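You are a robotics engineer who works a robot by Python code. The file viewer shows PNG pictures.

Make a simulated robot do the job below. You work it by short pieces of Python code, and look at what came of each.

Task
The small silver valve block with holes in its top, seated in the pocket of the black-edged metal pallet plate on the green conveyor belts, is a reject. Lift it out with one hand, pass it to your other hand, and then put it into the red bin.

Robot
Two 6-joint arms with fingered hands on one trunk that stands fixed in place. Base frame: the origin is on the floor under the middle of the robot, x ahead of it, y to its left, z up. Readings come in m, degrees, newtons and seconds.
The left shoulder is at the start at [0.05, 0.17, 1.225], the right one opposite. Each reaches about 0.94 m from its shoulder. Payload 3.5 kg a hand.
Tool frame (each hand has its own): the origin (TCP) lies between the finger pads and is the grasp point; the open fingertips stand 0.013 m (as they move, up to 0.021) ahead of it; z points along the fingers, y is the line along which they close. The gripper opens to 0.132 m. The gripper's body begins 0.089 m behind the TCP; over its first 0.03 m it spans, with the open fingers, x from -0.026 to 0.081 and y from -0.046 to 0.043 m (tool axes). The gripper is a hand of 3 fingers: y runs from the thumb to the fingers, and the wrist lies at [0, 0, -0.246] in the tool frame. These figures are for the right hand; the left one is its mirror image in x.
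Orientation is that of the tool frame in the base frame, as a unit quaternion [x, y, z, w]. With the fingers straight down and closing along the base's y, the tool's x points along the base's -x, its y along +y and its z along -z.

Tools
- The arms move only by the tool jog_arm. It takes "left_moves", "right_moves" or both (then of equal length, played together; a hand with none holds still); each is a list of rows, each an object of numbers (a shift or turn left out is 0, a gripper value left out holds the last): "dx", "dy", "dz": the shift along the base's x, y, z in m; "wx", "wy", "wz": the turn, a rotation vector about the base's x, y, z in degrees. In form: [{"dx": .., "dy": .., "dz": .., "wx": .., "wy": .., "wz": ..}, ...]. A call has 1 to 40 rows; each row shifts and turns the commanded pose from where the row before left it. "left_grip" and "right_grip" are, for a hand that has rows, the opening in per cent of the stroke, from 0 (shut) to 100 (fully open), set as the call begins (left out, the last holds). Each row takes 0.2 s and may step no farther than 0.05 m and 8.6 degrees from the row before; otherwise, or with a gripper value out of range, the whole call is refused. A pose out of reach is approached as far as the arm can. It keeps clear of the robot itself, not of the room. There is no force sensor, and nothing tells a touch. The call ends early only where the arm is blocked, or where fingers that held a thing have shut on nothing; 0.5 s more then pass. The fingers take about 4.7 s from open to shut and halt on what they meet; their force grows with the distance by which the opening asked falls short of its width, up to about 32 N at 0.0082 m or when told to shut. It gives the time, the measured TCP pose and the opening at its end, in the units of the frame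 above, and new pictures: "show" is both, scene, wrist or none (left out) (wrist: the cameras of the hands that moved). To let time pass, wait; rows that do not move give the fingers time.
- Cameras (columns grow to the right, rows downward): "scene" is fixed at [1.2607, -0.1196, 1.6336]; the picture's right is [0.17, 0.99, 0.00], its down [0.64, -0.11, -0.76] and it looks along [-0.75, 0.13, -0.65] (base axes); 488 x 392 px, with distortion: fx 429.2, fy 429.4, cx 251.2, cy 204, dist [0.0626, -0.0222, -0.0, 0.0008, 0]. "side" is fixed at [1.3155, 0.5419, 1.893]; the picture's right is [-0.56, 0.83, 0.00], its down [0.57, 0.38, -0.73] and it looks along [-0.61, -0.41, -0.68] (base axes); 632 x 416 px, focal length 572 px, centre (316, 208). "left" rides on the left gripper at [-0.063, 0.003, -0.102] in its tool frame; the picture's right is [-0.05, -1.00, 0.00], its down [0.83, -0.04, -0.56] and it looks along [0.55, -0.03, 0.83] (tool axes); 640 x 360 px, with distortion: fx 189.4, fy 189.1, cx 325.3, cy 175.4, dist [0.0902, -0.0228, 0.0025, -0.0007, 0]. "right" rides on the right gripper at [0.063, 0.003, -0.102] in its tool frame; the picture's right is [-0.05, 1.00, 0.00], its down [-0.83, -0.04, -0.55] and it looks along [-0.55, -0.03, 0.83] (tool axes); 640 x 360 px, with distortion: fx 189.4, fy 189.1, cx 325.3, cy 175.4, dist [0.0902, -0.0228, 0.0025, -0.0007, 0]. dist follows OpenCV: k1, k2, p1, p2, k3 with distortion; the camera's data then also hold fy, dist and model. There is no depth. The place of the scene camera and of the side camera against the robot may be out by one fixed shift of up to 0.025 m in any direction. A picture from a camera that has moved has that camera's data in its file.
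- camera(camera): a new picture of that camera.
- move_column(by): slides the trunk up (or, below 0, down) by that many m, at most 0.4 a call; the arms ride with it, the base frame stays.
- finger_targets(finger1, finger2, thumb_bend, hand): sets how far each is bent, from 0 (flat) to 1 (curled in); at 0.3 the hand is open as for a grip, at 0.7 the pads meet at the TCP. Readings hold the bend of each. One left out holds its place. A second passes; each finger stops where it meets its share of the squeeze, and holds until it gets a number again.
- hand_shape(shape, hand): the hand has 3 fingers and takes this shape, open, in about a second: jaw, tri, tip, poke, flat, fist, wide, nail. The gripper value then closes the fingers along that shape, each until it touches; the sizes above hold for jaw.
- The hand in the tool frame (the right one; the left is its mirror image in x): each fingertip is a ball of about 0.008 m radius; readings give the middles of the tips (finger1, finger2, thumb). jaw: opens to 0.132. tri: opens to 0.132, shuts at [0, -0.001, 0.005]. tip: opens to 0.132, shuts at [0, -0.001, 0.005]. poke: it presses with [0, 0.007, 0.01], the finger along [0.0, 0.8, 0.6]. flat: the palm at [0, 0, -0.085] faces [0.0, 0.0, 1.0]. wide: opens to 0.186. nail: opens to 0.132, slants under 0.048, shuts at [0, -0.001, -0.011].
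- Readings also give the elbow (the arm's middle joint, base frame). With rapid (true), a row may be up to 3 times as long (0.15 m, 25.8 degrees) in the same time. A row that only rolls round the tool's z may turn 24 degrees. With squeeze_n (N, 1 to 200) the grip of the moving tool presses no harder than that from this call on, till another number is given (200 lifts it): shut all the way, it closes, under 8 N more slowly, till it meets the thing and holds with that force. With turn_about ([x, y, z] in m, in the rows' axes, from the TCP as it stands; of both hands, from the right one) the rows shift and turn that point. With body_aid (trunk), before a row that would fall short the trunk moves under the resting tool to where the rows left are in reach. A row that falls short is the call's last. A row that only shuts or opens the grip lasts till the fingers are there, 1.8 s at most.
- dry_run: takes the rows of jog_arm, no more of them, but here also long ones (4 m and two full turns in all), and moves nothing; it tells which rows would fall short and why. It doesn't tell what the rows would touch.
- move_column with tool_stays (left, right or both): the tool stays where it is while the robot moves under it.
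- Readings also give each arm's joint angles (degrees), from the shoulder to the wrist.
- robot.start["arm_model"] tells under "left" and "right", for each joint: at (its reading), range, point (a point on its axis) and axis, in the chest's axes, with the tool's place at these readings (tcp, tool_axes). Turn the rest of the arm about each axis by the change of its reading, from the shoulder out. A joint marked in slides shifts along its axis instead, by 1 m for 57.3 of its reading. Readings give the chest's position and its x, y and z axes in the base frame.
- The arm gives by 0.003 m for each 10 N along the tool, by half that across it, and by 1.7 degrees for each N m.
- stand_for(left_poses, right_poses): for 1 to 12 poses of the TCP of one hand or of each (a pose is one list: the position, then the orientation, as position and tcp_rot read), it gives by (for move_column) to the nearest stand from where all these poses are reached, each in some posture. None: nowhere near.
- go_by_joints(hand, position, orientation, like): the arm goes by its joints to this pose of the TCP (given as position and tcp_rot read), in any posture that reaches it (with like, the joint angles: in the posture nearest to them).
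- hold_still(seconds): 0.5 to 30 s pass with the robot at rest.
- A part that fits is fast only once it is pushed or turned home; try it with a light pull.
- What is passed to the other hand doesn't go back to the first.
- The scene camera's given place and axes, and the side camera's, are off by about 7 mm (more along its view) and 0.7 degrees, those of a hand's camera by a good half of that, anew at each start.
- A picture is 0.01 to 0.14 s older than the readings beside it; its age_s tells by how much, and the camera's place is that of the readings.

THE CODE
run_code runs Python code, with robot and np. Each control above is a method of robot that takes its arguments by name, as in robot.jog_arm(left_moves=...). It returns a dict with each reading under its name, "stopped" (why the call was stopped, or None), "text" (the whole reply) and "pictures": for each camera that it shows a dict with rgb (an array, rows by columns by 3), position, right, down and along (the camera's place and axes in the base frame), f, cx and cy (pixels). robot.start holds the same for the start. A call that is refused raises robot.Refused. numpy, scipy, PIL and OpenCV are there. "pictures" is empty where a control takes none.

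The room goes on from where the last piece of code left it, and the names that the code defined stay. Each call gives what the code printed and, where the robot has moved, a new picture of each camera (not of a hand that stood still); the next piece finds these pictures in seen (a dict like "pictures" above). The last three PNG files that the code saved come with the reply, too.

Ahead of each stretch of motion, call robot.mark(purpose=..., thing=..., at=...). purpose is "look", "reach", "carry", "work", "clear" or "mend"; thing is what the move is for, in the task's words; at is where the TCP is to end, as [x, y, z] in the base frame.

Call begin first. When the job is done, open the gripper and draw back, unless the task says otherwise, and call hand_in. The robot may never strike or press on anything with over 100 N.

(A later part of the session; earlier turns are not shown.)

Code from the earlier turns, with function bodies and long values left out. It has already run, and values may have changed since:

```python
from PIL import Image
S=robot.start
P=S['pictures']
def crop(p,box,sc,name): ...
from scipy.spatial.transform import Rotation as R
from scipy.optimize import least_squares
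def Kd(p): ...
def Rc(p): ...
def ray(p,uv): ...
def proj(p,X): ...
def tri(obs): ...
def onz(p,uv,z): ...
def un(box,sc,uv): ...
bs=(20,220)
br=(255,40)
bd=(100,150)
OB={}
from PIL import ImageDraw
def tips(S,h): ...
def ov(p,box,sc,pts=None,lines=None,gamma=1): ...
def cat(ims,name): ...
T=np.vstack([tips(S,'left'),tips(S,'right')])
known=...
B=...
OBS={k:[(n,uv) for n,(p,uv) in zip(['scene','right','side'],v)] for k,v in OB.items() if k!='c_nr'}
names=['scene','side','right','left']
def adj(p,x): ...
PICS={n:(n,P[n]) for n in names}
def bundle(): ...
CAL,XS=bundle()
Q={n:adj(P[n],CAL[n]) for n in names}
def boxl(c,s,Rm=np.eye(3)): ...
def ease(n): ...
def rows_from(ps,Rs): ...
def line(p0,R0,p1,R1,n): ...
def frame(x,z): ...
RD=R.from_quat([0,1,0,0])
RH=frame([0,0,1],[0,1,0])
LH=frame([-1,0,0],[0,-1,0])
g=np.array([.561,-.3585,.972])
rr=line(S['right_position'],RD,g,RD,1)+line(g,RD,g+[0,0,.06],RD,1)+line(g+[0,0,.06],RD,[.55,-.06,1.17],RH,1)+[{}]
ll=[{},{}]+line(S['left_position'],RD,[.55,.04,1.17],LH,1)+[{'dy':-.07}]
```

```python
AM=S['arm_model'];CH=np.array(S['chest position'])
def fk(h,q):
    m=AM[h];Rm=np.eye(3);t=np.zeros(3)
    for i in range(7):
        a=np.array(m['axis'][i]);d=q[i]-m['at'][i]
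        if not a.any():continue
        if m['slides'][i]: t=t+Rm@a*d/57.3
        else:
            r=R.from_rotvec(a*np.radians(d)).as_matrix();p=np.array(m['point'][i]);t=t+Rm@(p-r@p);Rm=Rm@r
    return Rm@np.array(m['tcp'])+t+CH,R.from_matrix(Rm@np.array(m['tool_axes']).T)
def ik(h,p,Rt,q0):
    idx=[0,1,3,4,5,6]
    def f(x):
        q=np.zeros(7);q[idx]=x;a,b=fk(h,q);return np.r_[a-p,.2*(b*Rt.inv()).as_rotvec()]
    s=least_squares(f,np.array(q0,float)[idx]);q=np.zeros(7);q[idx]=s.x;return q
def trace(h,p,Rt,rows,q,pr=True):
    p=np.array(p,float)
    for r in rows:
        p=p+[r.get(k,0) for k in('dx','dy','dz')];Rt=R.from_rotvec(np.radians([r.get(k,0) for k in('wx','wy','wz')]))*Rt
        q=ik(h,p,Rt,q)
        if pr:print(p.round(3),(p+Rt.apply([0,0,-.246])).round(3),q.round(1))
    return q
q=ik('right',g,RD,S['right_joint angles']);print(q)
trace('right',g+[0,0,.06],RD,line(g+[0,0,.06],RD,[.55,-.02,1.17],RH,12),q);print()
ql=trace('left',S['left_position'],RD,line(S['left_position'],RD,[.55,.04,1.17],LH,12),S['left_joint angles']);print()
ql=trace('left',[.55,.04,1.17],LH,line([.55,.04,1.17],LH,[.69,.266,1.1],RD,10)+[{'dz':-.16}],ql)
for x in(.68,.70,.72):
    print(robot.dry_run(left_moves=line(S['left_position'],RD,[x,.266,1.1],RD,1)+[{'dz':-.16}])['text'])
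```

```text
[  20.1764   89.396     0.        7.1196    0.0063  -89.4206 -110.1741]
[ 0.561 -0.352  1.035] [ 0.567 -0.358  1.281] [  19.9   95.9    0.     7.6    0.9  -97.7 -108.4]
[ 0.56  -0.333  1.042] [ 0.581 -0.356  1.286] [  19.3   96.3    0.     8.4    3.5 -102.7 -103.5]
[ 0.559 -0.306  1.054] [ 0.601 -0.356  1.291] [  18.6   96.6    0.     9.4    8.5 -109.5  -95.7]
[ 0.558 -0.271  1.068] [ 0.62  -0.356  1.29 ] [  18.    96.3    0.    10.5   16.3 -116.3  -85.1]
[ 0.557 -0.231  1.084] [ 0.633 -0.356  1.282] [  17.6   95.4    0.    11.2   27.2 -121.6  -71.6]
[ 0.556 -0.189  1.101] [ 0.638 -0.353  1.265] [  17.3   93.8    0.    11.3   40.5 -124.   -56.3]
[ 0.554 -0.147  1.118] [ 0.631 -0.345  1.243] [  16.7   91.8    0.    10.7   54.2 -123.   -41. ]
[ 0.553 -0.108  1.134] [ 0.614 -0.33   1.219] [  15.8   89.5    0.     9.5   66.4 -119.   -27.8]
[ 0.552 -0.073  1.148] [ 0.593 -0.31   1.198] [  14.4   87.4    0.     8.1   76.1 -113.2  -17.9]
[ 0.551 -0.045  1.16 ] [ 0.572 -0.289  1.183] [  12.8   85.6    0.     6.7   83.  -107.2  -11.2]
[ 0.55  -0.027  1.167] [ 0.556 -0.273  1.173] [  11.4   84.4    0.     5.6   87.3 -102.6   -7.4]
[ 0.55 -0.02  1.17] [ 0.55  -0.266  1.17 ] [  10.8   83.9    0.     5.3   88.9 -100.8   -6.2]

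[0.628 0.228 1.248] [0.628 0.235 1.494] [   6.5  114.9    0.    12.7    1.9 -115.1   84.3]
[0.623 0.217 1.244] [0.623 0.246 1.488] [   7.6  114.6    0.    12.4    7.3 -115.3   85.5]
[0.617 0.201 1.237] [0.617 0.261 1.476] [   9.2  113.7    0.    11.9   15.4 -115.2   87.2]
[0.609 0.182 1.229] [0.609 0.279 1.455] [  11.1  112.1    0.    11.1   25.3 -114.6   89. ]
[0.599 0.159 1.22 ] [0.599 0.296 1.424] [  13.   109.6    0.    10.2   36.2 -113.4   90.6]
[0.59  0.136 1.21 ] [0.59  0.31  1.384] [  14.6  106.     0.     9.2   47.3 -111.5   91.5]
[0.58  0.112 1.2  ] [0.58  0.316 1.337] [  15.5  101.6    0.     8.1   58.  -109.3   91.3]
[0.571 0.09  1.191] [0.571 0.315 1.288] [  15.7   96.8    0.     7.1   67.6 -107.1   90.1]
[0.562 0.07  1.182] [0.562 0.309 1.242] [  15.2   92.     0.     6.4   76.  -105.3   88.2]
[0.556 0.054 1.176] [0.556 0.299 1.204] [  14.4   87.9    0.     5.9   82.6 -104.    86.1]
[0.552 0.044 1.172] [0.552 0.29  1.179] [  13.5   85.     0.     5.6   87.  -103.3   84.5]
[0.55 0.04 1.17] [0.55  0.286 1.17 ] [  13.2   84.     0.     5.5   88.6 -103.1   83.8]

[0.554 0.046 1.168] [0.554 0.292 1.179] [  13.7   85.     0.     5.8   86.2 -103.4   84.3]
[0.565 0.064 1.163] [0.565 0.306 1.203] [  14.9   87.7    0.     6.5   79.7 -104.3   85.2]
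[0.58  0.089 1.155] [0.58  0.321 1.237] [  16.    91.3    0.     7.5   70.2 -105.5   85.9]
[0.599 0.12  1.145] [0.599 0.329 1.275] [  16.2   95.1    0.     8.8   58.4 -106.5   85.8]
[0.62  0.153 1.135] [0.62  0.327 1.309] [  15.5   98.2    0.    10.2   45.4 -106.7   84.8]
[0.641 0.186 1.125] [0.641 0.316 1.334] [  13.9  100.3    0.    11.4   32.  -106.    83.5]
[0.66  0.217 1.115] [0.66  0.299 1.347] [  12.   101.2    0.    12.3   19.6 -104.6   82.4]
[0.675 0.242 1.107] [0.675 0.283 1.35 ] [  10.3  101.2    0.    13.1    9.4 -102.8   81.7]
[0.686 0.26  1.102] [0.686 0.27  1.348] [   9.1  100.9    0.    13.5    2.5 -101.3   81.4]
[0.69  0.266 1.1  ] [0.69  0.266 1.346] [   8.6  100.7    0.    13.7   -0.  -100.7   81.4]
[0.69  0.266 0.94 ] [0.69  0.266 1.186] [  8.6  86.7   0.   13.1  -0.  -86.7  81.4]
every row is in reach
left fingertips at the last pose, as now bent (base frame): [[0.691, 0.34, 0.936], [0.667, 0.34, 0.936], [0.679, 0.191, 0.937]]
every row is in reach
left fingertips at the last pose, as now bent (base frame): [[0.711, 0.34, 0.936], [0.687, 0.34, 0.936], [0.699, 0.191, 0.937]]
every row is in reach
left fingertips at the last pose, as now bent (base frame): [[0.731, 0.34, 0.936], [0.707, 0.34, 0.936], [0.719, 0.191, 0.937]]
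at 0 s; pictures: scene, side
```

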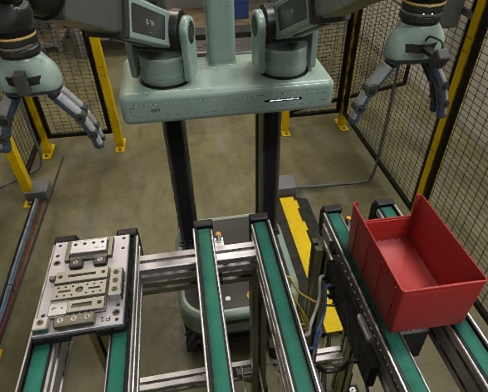

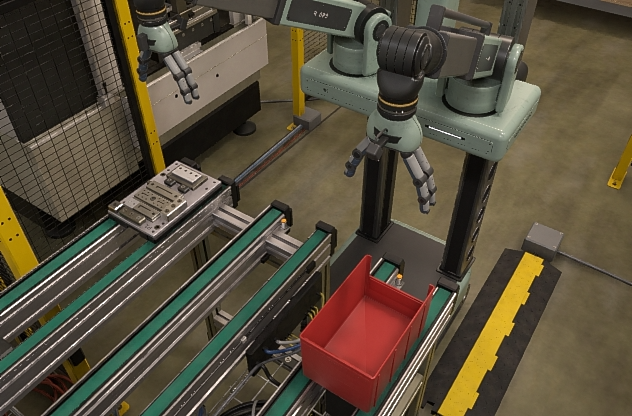

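```python
robot.mark(purpose='reach',thing='silver valve block',at=[.561,-.3585,.973])
pre=np.array([.561,-.3585,1.008])
r=robot.jog_arm(right_moves=line(S['right_position'],RD,pre,RD,10),right_grip=67,show='both')
print(r['text'])
r1=r
pc=adj(r['pictures']['right'],CAL['right'])
BL=boxl([.561,-.3585,.9565],[.034,.072,.009])
ov(pc,(160,40,480,260),4,tips(r,'right'),BL).save('a.png')
ov(pc,(160,40,480,260),4).save('c.png')
cat([ov(adj(r['pictures']['scene'],CAL['scene']),(30,170,150,290),7,tips(r,'right')),ov(adj(r['pictures']['side'],CAL['side']),(125,95,245,215),7,tips(r,'right'))],'b.png')
```

```text
clock: 3.2
left_position: [0.6294, 0.2311, 1.2499]
left_tcp_rot: [0.0, 1.0, 0.0, 0.0]
left_width: 0.1316
left_shape: jaw
left_bend: [0.3, 0.3, 0.3]
left_fingertips: [[-0.0123, 0.0741, 0.0049], [0.0118, 0.0744, 0.0051], [0.0001, -0.076, 0.0037]]
left_joint angles: [6.0, 115.1, 0.0, 12.8, 0.0, -115.1, 84.0]
left_elbow: [0.5389, 0.223, 1.4573]
right_position: [0.5605, -0.3571, 1.0086]
right_tcp_rot: [0.0, 1.0, 0.0, 0.0]
right_width: 0.0869
right_shape: jaw
right_bend: [0.43, 0.43, 0.44]
right_fingertips: [[0.0119, 0.0523, 0.0054], [-0.0123, 0.0519, 0.0052], [0.0003, -0.0524, 0.0034]]
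right_joint angles: [20.3, 93.3, 0.0, 7.1, 0.0, -93.3, -110.3]
right_elbow: [0.4671, -0.3234, 1.2489]
right joints allow a turn about the tool's z of: [280.0, -60.0]
trunk travel left (down, up): [-0.71, 0.0]
chest position: [0.0004, -0.001, 1.2232]
chest axes: [[1.0, 0.0, -0.0002], [0.0, 1.0, 0.0001], [0.0002, -0.0001, 1.0]]
Traceback (most recent call last):
  File "code7", line 11, in <module>
    cat([ov(adj(r['pictures']['scene'],CAL['scene']),(30,170,150,290),7,tips(r,'right')),ov(adj(r['pictures']['side'],CAL['side']),(125,95,245,215),7,tips(r,'right'))],'b.png')
                                                                                                ~~~~~~~~~~~~~^^^^^^^^
KeyError: 'side'
at 3 s; pictures: scene, right, side, a.png, c.png
```

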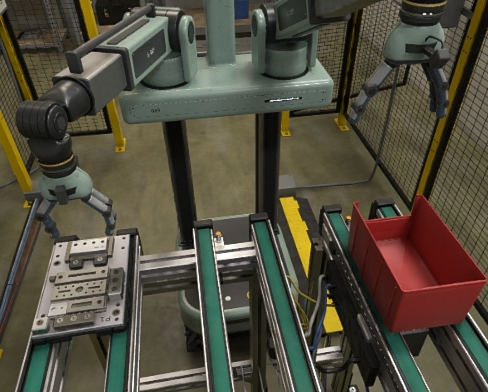

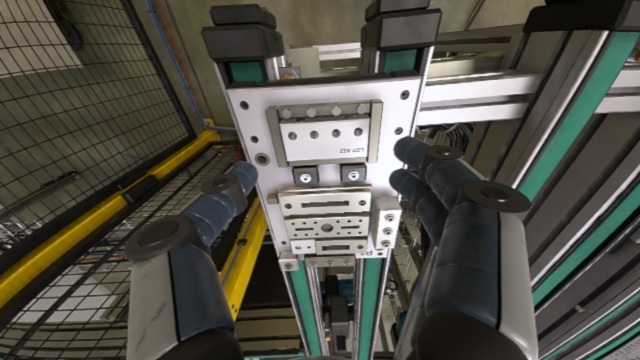

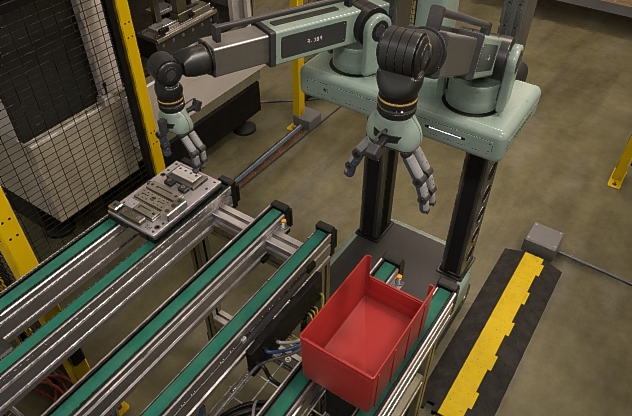

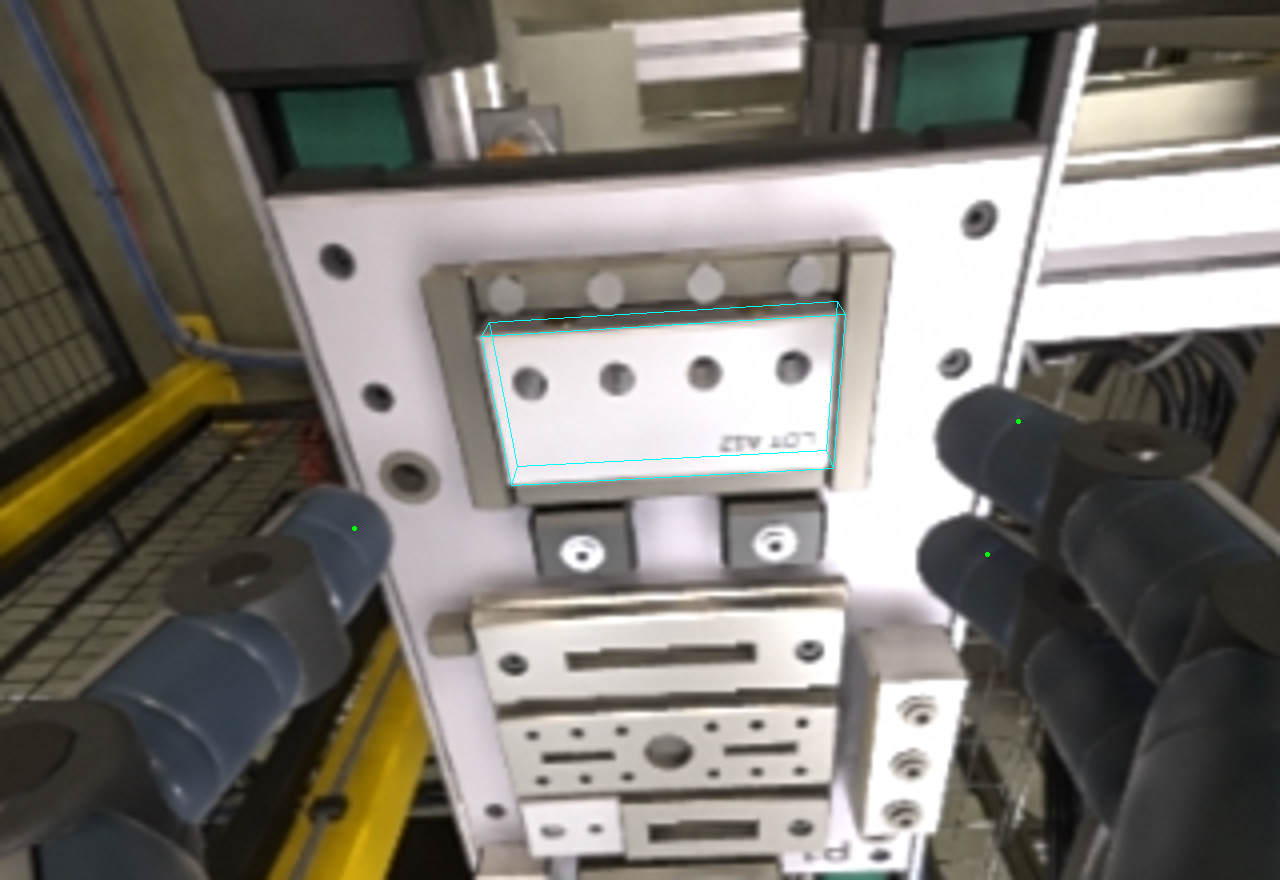

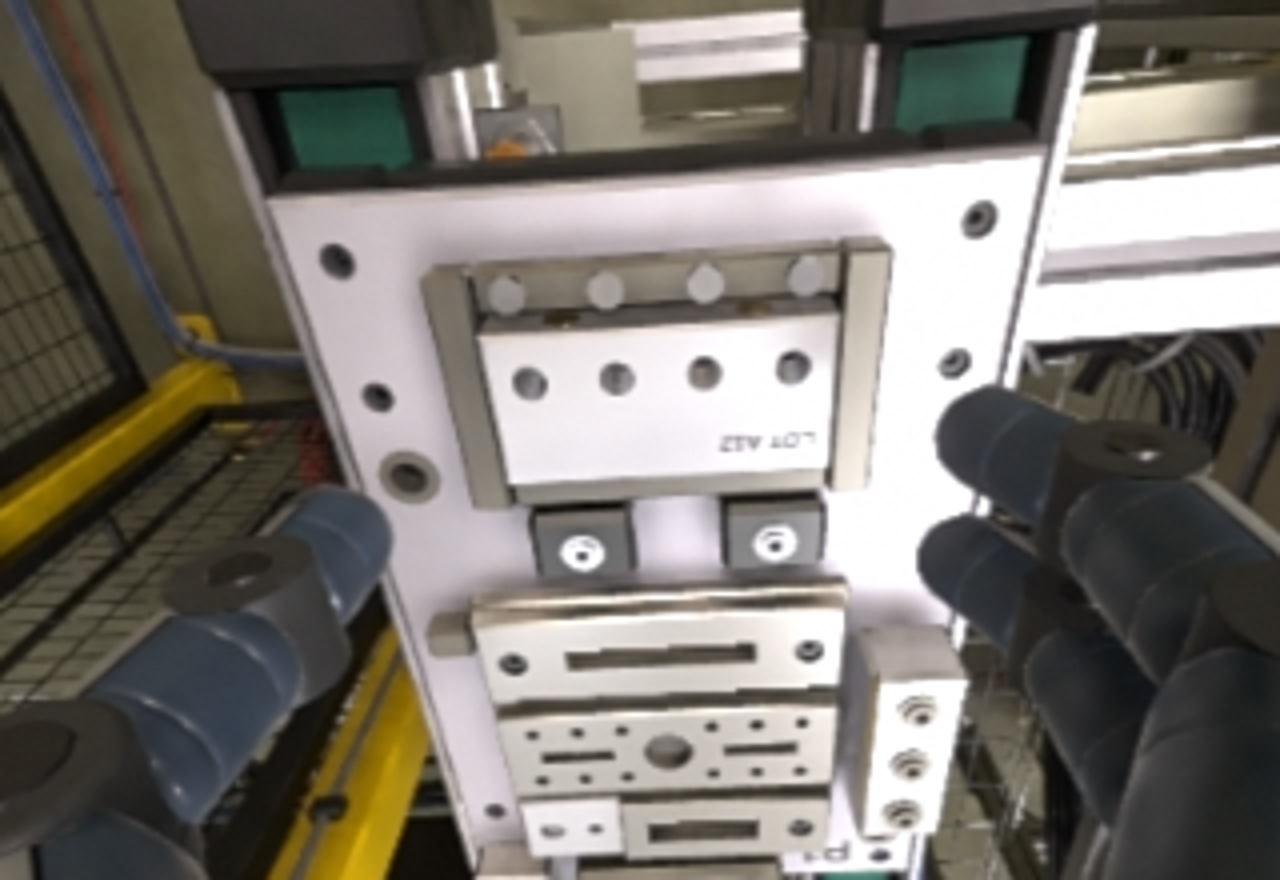

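```python
c1=robot.camera(camera='right');print(c1['text'])
P1={'right':c1['pictures']['right'],'scene':seen['scene'],'side':seen['side']}
print({k:v for k,v in P1['right'].items() if k!='rgb'})
print({k:v for k,v in r1['pictures']['right'].items() if k!='rgb'})
T1=tips(r1,'right')
pc=adj(P1['right'],CAL['right'])
def ball(p,c,rad):
    v=c-p['position'];v/=np.linalg.norm(v);a=np.cross(v,[1,0.1,0.2]);a/=np.linalg.norm(a);b=np.cross(v,a);t=np.linspace(0,2*np.pi,30)
    return c+rad*(np.outer(np.cos(t),a)+np.outer(np.sin(t),b))
cat([ov(pc,(190,130,290,220),8,T1,[ball(pc,t,.008) for t in T1],.7),ov(pc,(375,120,475,210),8,T1,[ball(pc,t,.008) for t in T1],.7)],'a.png')
p0=Q['right']
cat([ov(p0,(160,130,260,220),8,T[3:],[ball(p0,t,.008) for t in T[3:]],.7),ov(p0,(400,120,500,210),8,T[3:],[ball(p0,t,.008) for t in T[3:]],.7)],'c.png')
cat([ov(adj(P1['scene'],CAL['scene']),(20,170,140,290),7,T1,gamma=.7),ov(adj(P1['side'],CAL['side']),(125,95,245,215),7,T1,gamma=.7)],'b.png')
```

```text
taken
{'position': array([ 0.497 , -0.3552,  1.1097]), 'right': array([ 0.0519,  0.9987, -0.0005]), 'down': array([ 0.8312, -0.0428,  0.5542]), 'along': array([ 0.5534, -0.0292, -0.8324]), 'f': 189.4, 'cx': 325.3, 'cy': 175.4, 'fy': 189.1, 'dist': array([ 0.0902, -0.0228,  0.0025, -0.0007,  0.    ]), 'model': 'radial', 'age_s': 0.022}
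{'position': array([ 0.497 , -0.3552,  1.1097]), 'right': array([ 0.0519,  0.9987, -0.0005]), 'down': array([ 0.8312, -0.0428,  0.5542]), 'along': array([ 0.5534, -0.0292, -0.8324]), 'f': 189.4, 'cx': 325.3, 'cy': 175.4, 'fy': 189.1, 'dist': array([ 0.0902, -0.0228,  0.0025, -0.0007,  0.    ]), 'model': 'radial', 'age_s': 0.022}
at 3 s; pictures: a.png, c.png, b.png
```

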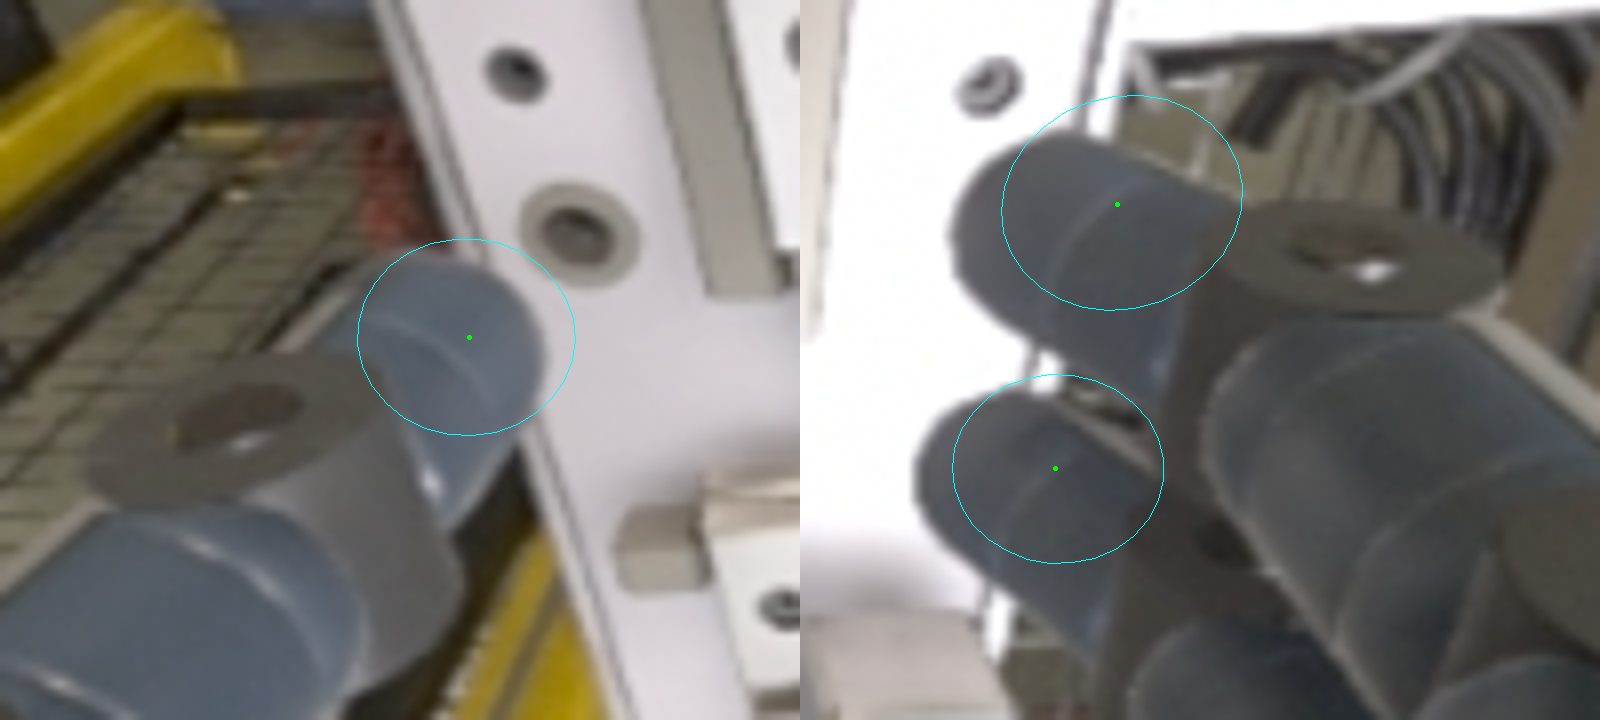

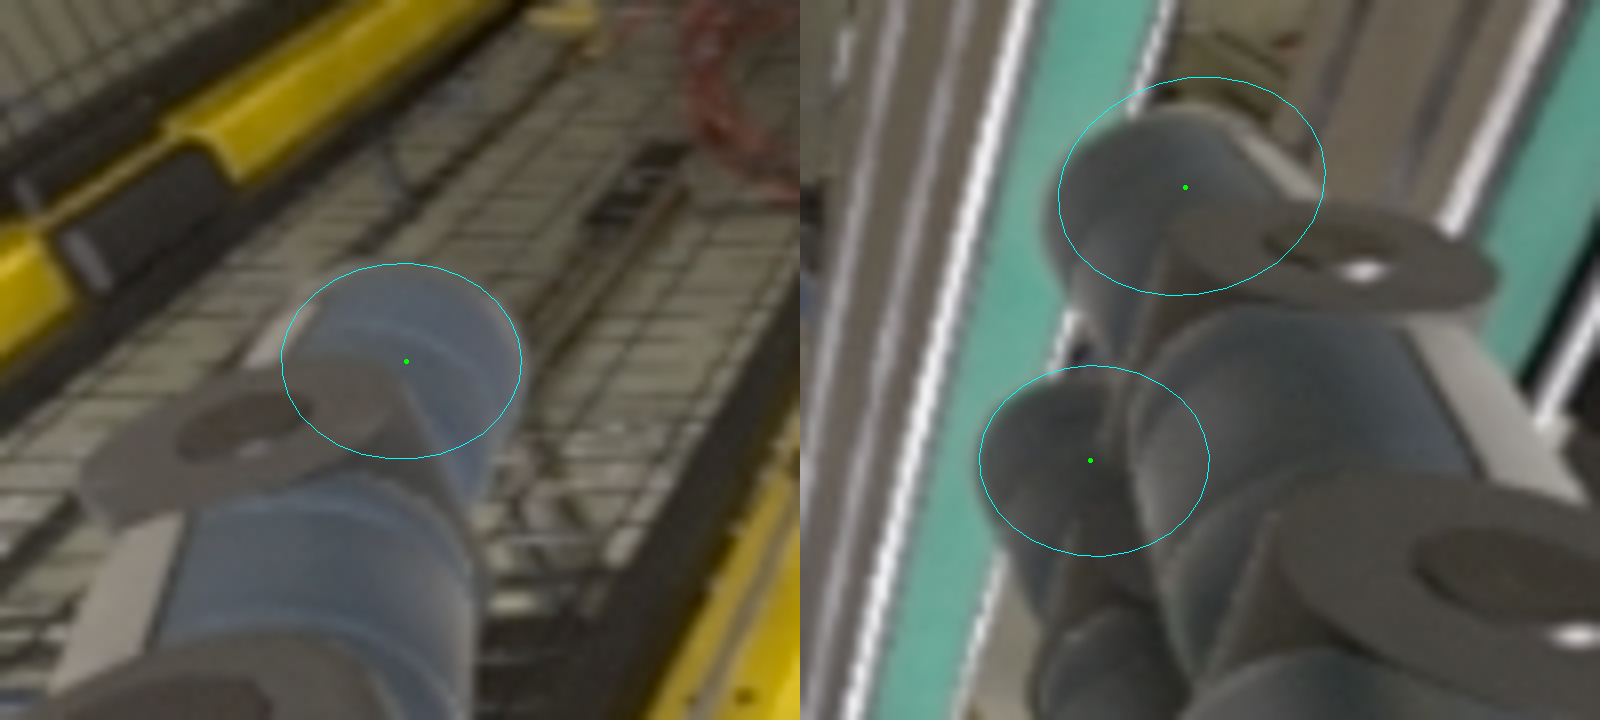

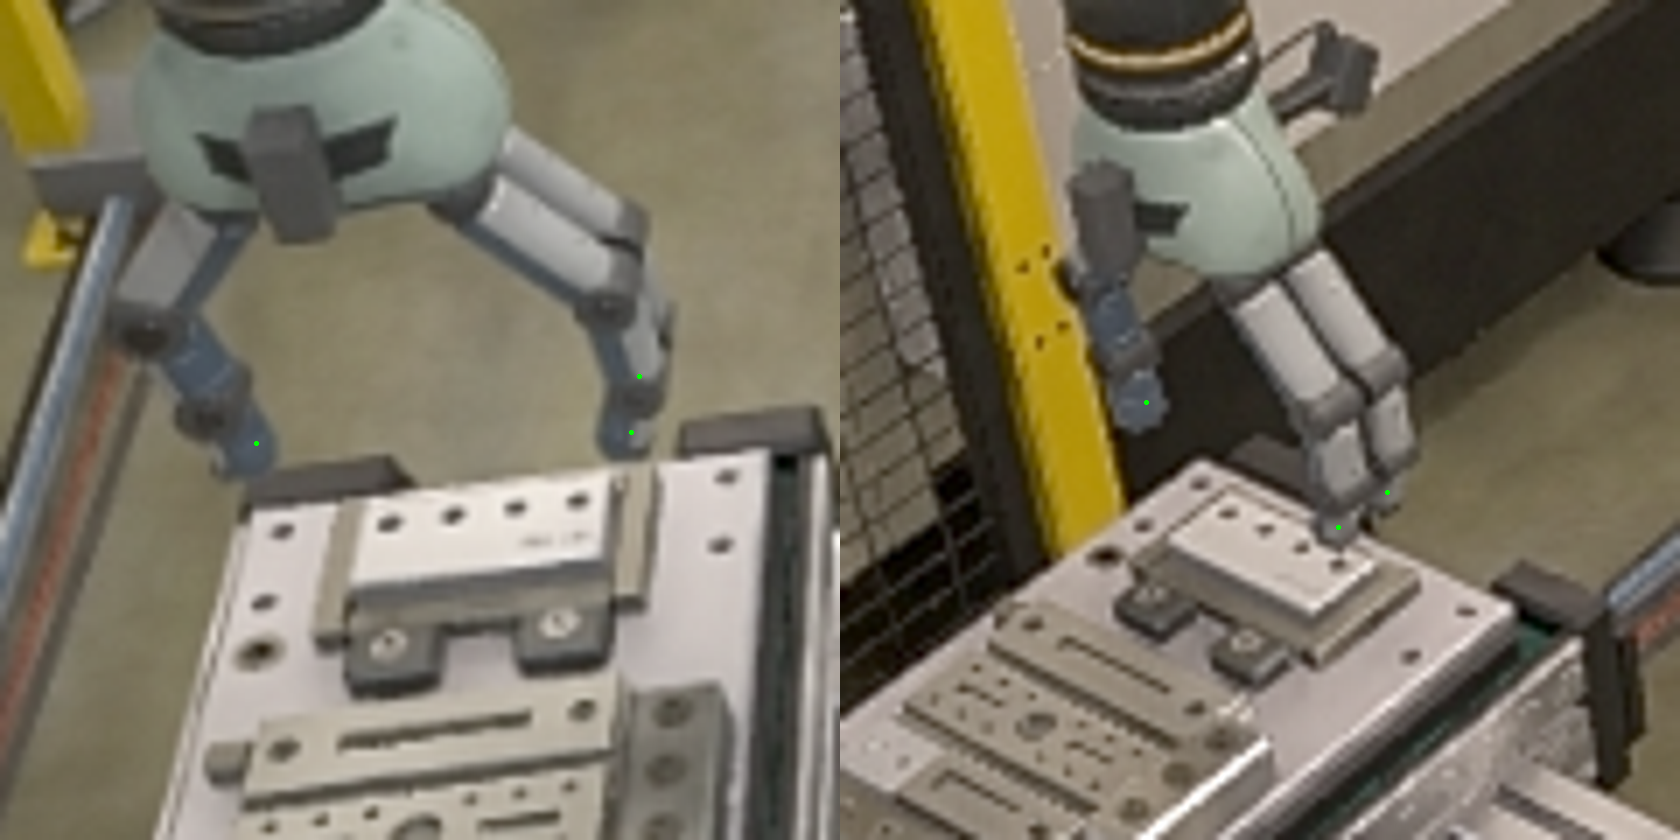

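```python
PICS['right1']=('right',P1['right']);PICS['scene1']=('scene',P1['scene']);PICS['side1']=('side',P1['side'])
for k,(a,b,c) in {'f_fl':((642,244),(644,416),(657,266)),'f_fr':((314,285),(289,441),(465,178)),'f_nl':((655,113),(648,174),(754,188))}.items():
    OBS[k]=[('scene',un(bs,7,a)),('right',un(br,7,b)),('side',un(bd,7,c))]
OBS['c_nr']=[('scene',un(bs,7,(362,148))),('right',un(br,7,(303,249)))]
N={'h1':(529,383),'h2':(617,379),'h3':(704,373),'h4':(793,368),'c_nr':(479,335),'c_nl':(838,312),'c_fl':(826,467),'c_fr':(507,484),'p1':(337,261),'p2':(377,397),'p3':(409,476),'p4':(979,218),'p5':(955,362),'s1':(581,552),'s2':(775,542),'mid':(668,751),'q1':(917,711),'q3':(903,813),'r1':(513,663),'r2':(809,650),'f_fl':(869,487),'f_fr':(472,507),'f_nl':(891,249),'p7':(880,855)}
for k,uv in N.items():OBS[k].append(('right1',un((160,40),4,uv)))
known+=[('right1',T1[2],un((190,130),8,(438,358))),('right1',T1[0],un((375,120),8,(1066-800,236))),('right1',T1[1],un((375,120),8,(1016-800,485))),
('right',T[5],un((160,130),8,(408,370))),('right',T[3],un((400,120),8,(1170-800,215))),('right',T[4],un((400,120),8,(1085-800,476))),
('scene1',T1[2],un((20,170),7,(246,449))),('scene1',T1[1],un((20,170),7,(626,431))),('side1',T1[2],un((125,95),7,(1139-840,403))),('side1',T1[1],un((125,95),7,(1335-840,523)))]
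CAL,XS=bundle()
for k,v in XS.items():print(k,v)
print(np.mean([XS[k] for k in('c_nr','c_nl','c_fl','c_fr')],0))
```

```text
cost 34.87538997247283 309
scene [-0.0048  0.0059  0.0249] [ 0.1354  0.2077 -0.3831]
side [0.0048 0.0038 0.018 ] [-0.1748 -0.0162 -0.0666]
right [ 0.0018 -0.0021 -0.0016] [ 0.1798  0.4502 -0.3047]
left [0.0018 0.0011 0.003 ] [ 0.2744 -0.1431  0.0066]
[-0.0105 -0.0022 -0.0149]
h1 [ 0.5526 -0.385   0.9609]
h2 [ 0.5527 -0.3669  0.961 ]
h3 [ 0.5525 -0.349   0.961 ]
h4 [ 0.5527 -0.3309  0.9609]
c_nl [ 0.5425 -0.3222  0.9593]
c_fl [ 0.5768 -0.3223  0.959 ]
c_fr [ 0.5768 -0.394   0.9596]
p1 [ 0.5312 -0.4242  0.9431]
p2 [ 0.5611 -0.4244  0.9432]
p3 [ 0.5822 -0.4224  0.9432]
p4 [ 0.5309 -0.2922  0.9426]
p5 [ 0.5609 -0.292   0.9427]
p6 [ 0.7281 -0.2941  0.9436]
p7 [ 0.7433 -0.2919  0.9432]
s1 [ 0.5988 -0.3803  0.9559]
s2 [ 0.5985 -0.333   0.9563]
mid [ 0.6717 -0.3632  0.9561]
q1 [ 0.6479 -0.2958  0.9657]
q3 [ 0.69   -0.2954  0.9656]
r1 [ 0.634  -0.4032  0.9563]
r2 [ 0.6339 -0.3231  0.9562]
b_nr [0.6133 0.1941 1.0407]
b_nl [0.6133 0.3396 1.0416]
b_fr [0.8413 0.195  1.04  ]
b_fl [0.8422 0.3397 1.0408]
sensor [0.523  0.2325 0.9132]
fl_nr [0.621  0.2019 0.9238]
fl_nl [0.6188 0.3343 0.9224]
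bot_fr [0.8408 0.199  0.9194]
bot_fl [0.8406 0.3365 0.9182]
f_fl [ 0.5861 -0.311   0.953 ]
f_fr [ 0.5867 -0.4053  0.9521]
f_nl [ 0.5328 -0.3116  0.953 ]
c_nr [ 0.542  -0.3932  0.962 ]
[ 0.5595 -0.3579  0.96  ]
at 3 s; pictures: none, as the robot has not moved
```

```python
g=np.array([.5603,-.3584,.9648]);RG=R.from_rotvec([np.radians(1.),0,0])*RD
robot.mark(purpose='reach',thing='silver valve block',at=g.tolist())
r=robot.jog_arm(right_moves=line(pre,RD,g,RG,6),right_grip=62,show='none')
def rep(r,hs=('right',)):
    print('stopped',r['stopped'],'clock',r['clock'])
    for h in hs:
        for k in('position','tcp_rot','width','bend','fingertips','joint angles'):print(h,k,r[h+'_'+k])
def pic(n): return adj(robot.camera(camera=n)['pictures'][n],CAL[n])
rep(r)
pr,psn,psd=pic('right'),pic('scene'),pic('side')
ov(pr,(200,100,450,240),6,tips(r,'right')).save('a.png')
cat([ov(psn,(45,205,135,285),10,gamma=.7),ov(psd,(145,130,225,210),10,gamma=.7)],'b.png')
```

```text
stopped None clock 4.7
right position [0.5593, -0.3582, 0.9663]
right tcp_rot [0.0, 1.0, 0.009, 0.001]
right width 0.0799
right bend [0.45, 0.45, 0.47]
right fingertips [[0.0115, 0.0494, 0.005], [-0.0123, 0.0493, 0.0052], [0.0004, -0.051, 0.0041]]
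right joint angles [20.7, 88.8, 0.0, 7.1, 1.0, -89.1, -110.7]
at 5 s; pictures: scene, right, side, a.png, b.png
```

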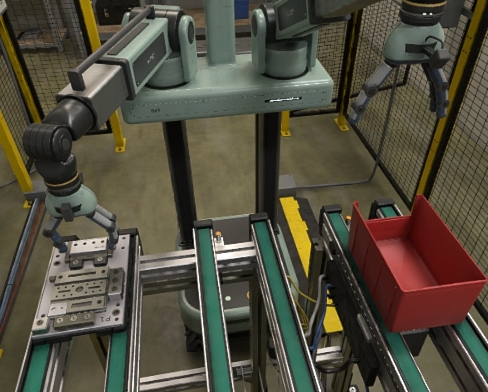

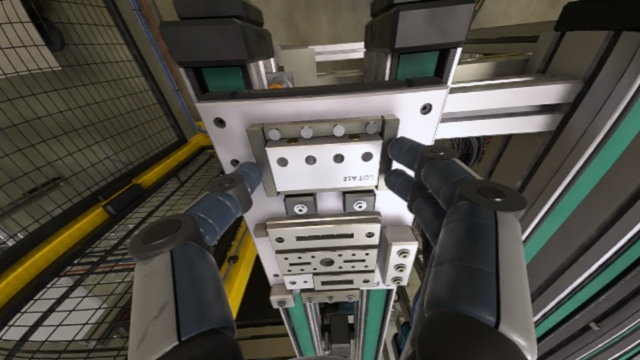

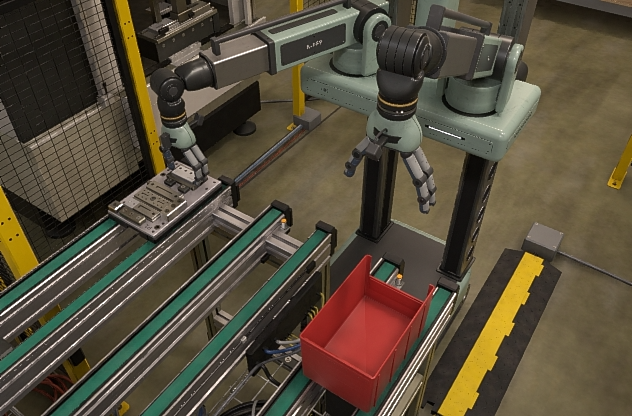

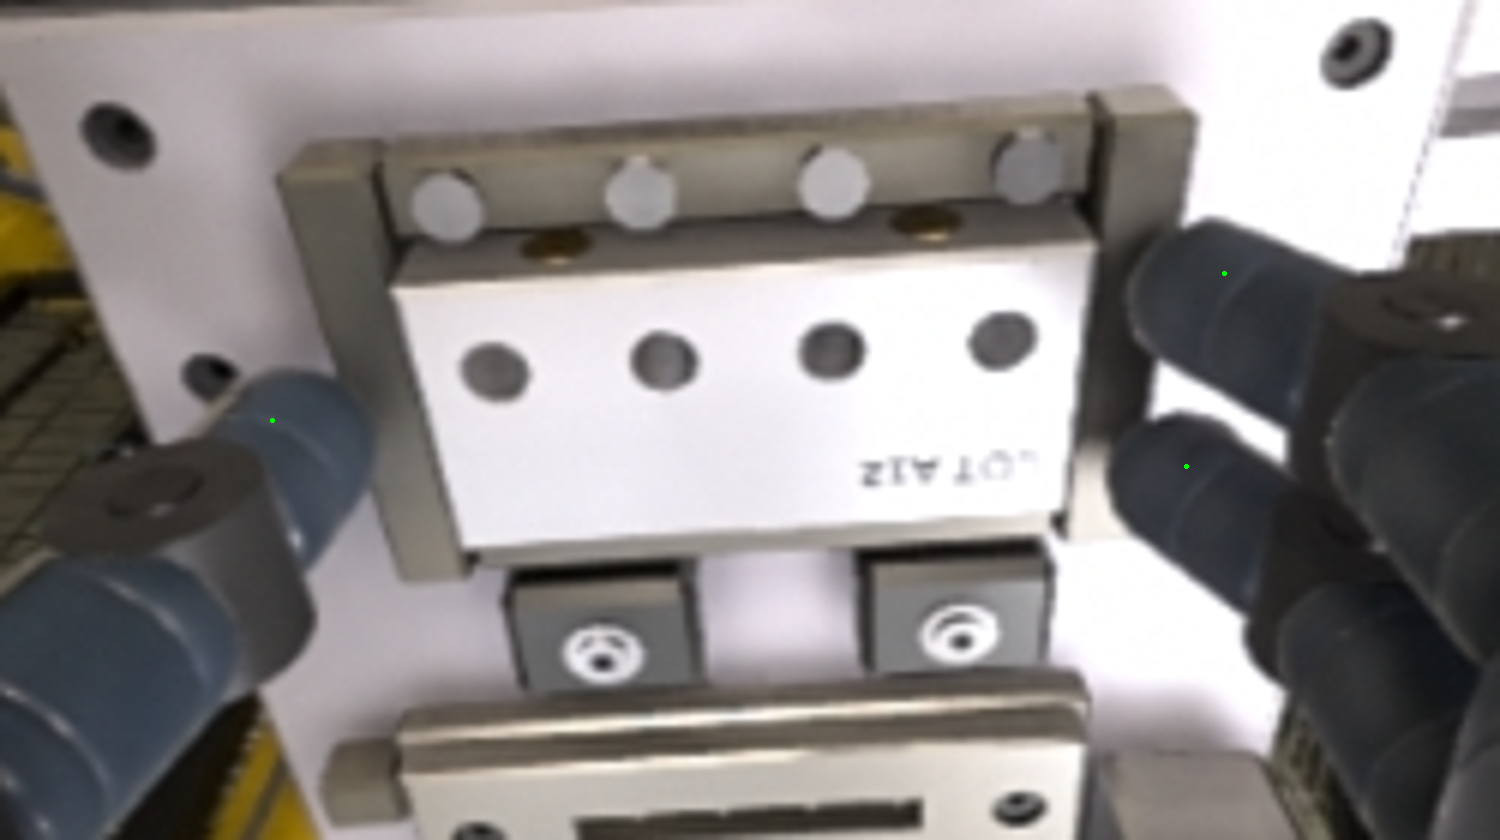

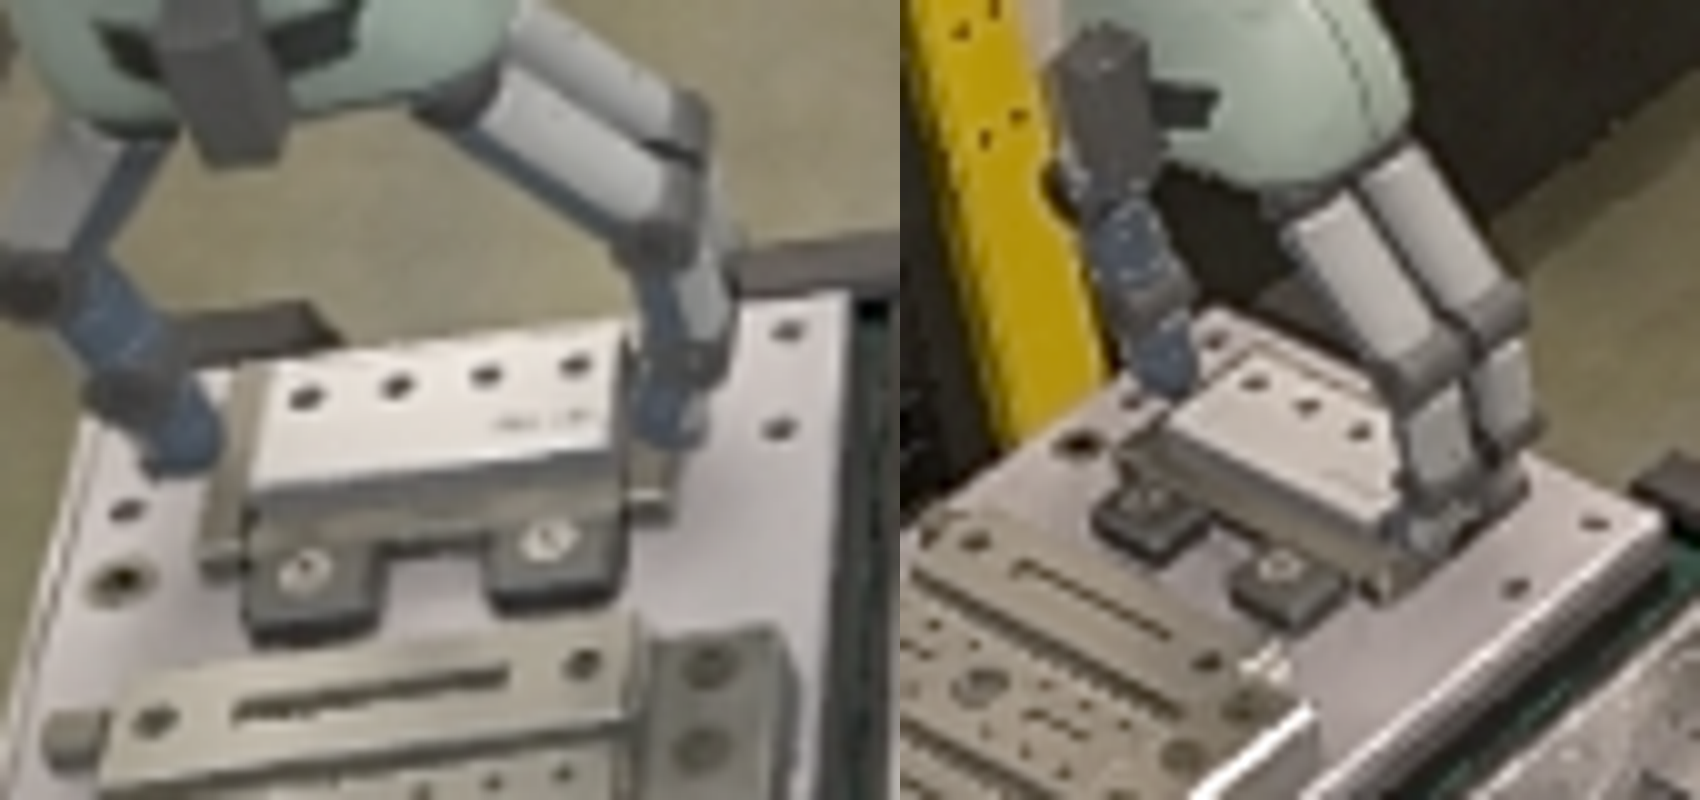

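```python
print(seen['right']['position'])
for k,uv in {'h1':(495,371),'h2':(664,361),'h3':(832,351),'h4':(1002,340),'c_nr':(393,291),'c_nl':(1093,242),'c_fl':(1062,510),'c_fr':(464,548),'p1':(119,135),'p4':(1356,52),'s1':(603,654),'s2':(959,633),'f_fr':(403,579),'f_nl':(1195,114)}.items():
    OBS[k].append(('right2',un((200,100),6,uv)))
PICS['right2']=('right',seen['right'])
r=robot.jog_arm(right_moves=[{'dz':-.0008},{},{},{},{},{}],right_grip=0,squeeze_n=25,show='none')
g=g+[0,0,-.0008]
rep(r)
pr,psn,psd=pic('right'),pic('scene'),pic('side')
print(pr['position'])
ov(pr,(200,100,450,240),6,tips(r,'right')).save('a.png')
cat([ov(psn,(45,205,135,285),10,gamma=.7),ov(psd,(145,130,225,210),10,gamma=.7)],'b.png')
```

```text
[ 0.498  -0.3565  1.0678]
stopped None clock 6.9
right position [0.5593, -0.358, 0.9669]
right tcp_rot [0.0, 1.0, 0.01, 0.0]
right width 0.0703
right bend [0.47, 0.47, 0.5]
right fingertips [[0.0122, 0.0452, 0.0051], [-0.0114, 0.0449, 0.004], [0.0005, -0.0428, 0.0038]]
right joint angles [20.7, 88.8, 0.0, 7.1, 1.0, -89.1, -110.7]
[ 0.4941 -0.3539  1.0693]
at 7 s; pictures: scene, right, side, a.png, b.png
```

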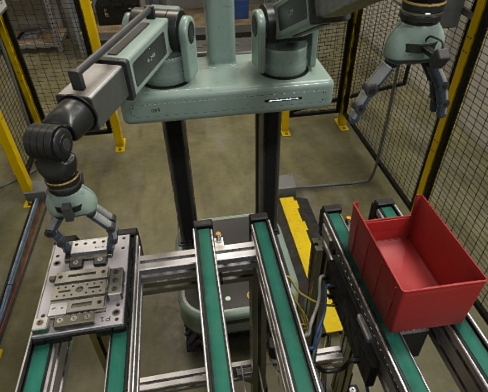

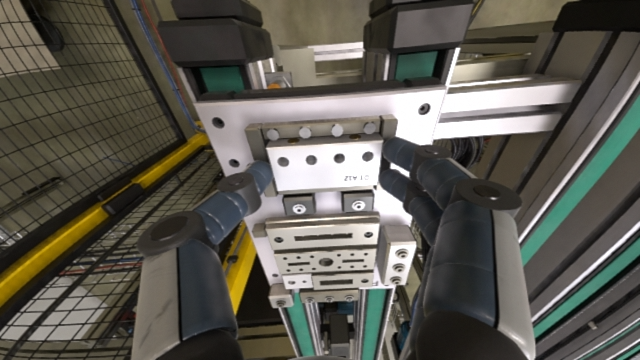

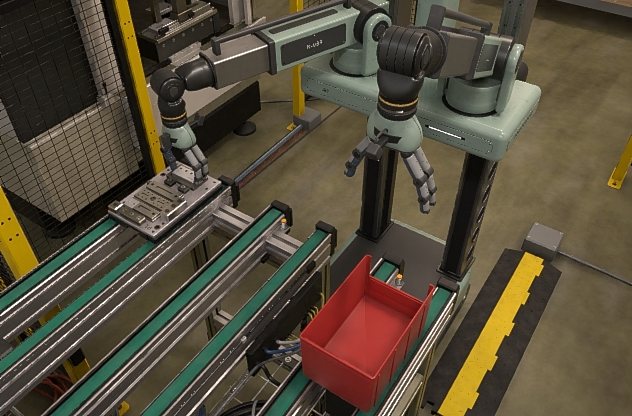

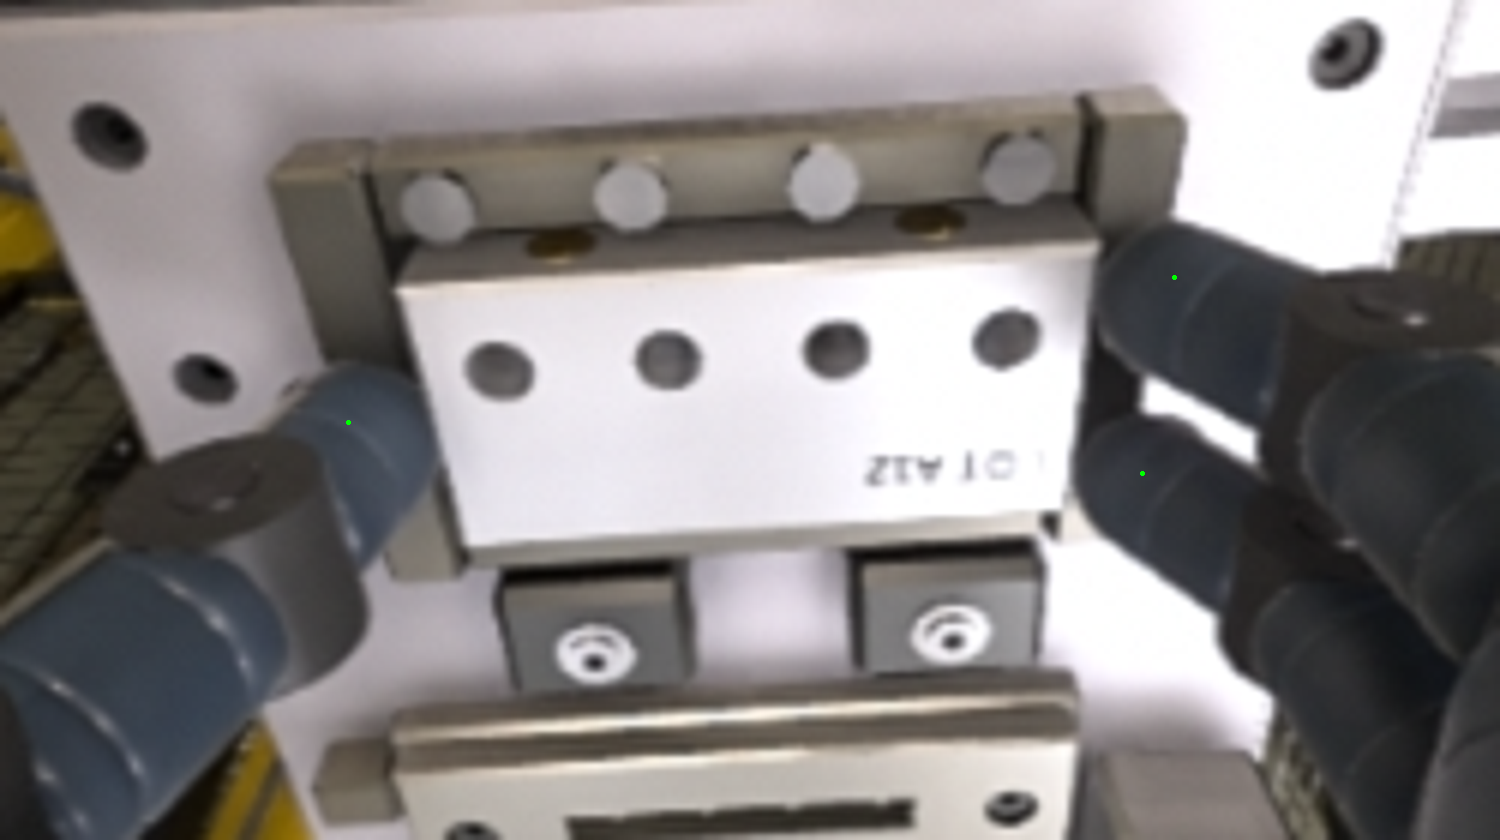

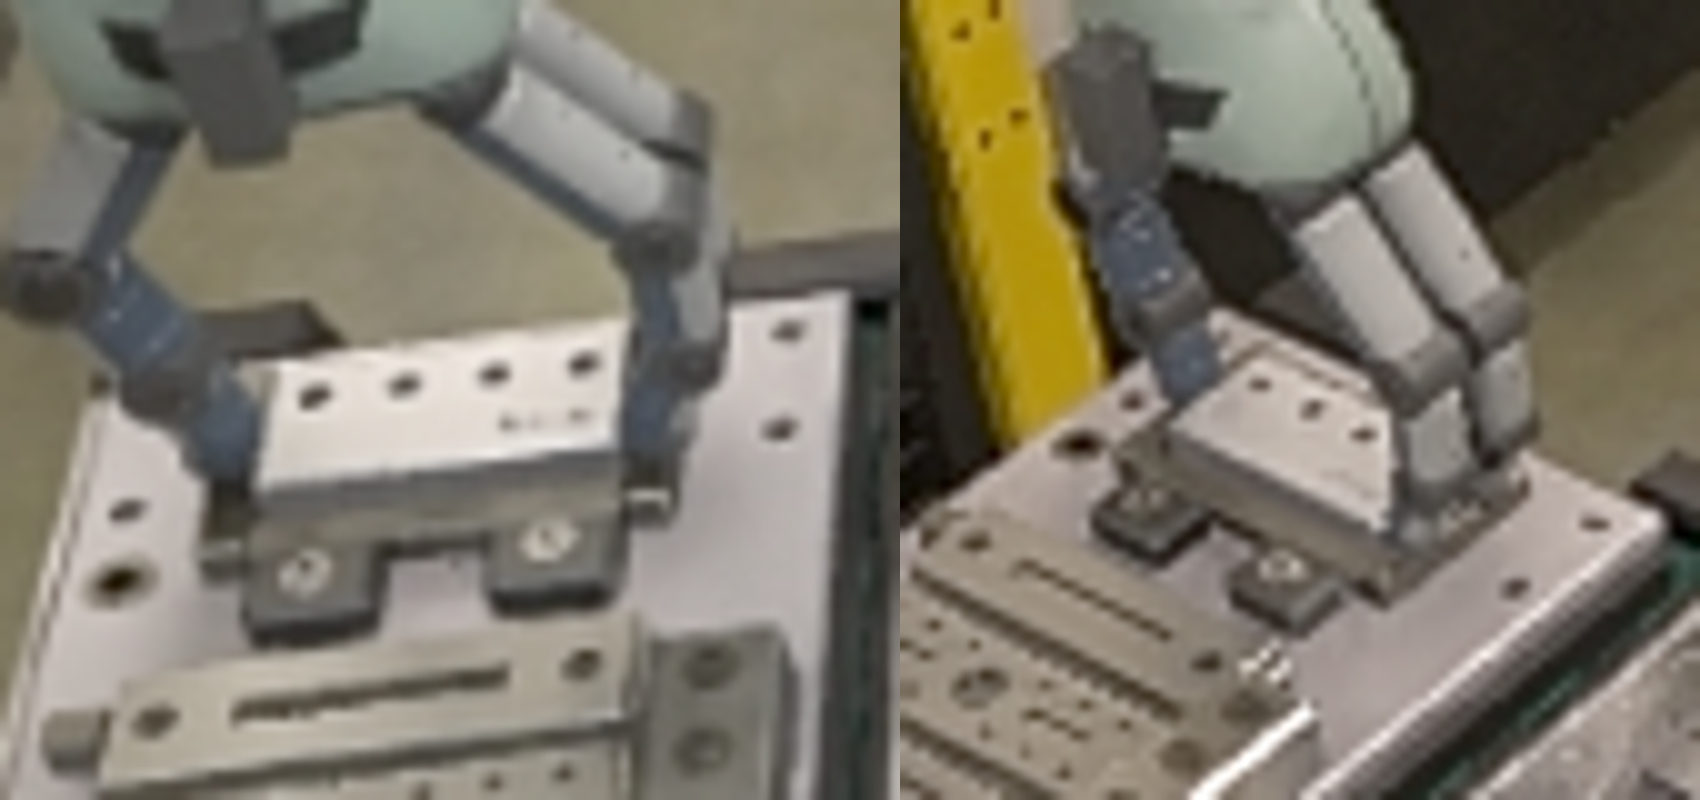

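```python
up=g+[0,0,.04]
robot.mark(purpose='carry',thing='silver valve block',at=up.tolist())
r=robot.jog_arm(right_moves=[{'dz':d} for d in(.003,.005,.007,.008,.008,.006,.003)],show='none')
rep(r)
pr,psn,psd=pic('right'),pic('scene'),pic('side')
print(pr['position'])
ov(pr,(200,100,450,240),6,tips(r,'right')).save('a.png')
cat([ov(psn,(40,195,130,275),10,gamma=.7),ov(psd,(145,120,225,200),10,gamma=.7)],'b.png')
```

```text
stopped None clock 8.7
right position [0.561, -0.3584, 1.0042]
right tcp_rot [-0.001, 1.0, 0.009, 0.001]
right width 0.0523
right bend [0.54, 0.54, 0.54]
right fingertips [[0.0122, 0.035, 0.0054], [-0.0118, 0.0355, 0.0046], [0.0004, -0.0332, 0.003]]
right joint angles [20.7, 92.9, 0.0, 7.2, 1.0, -93.2, -110.6]
[ 0.4955 -0.3549  1.1069]
at 9 s; pictures: scene, right, side, a.png, b.png
```

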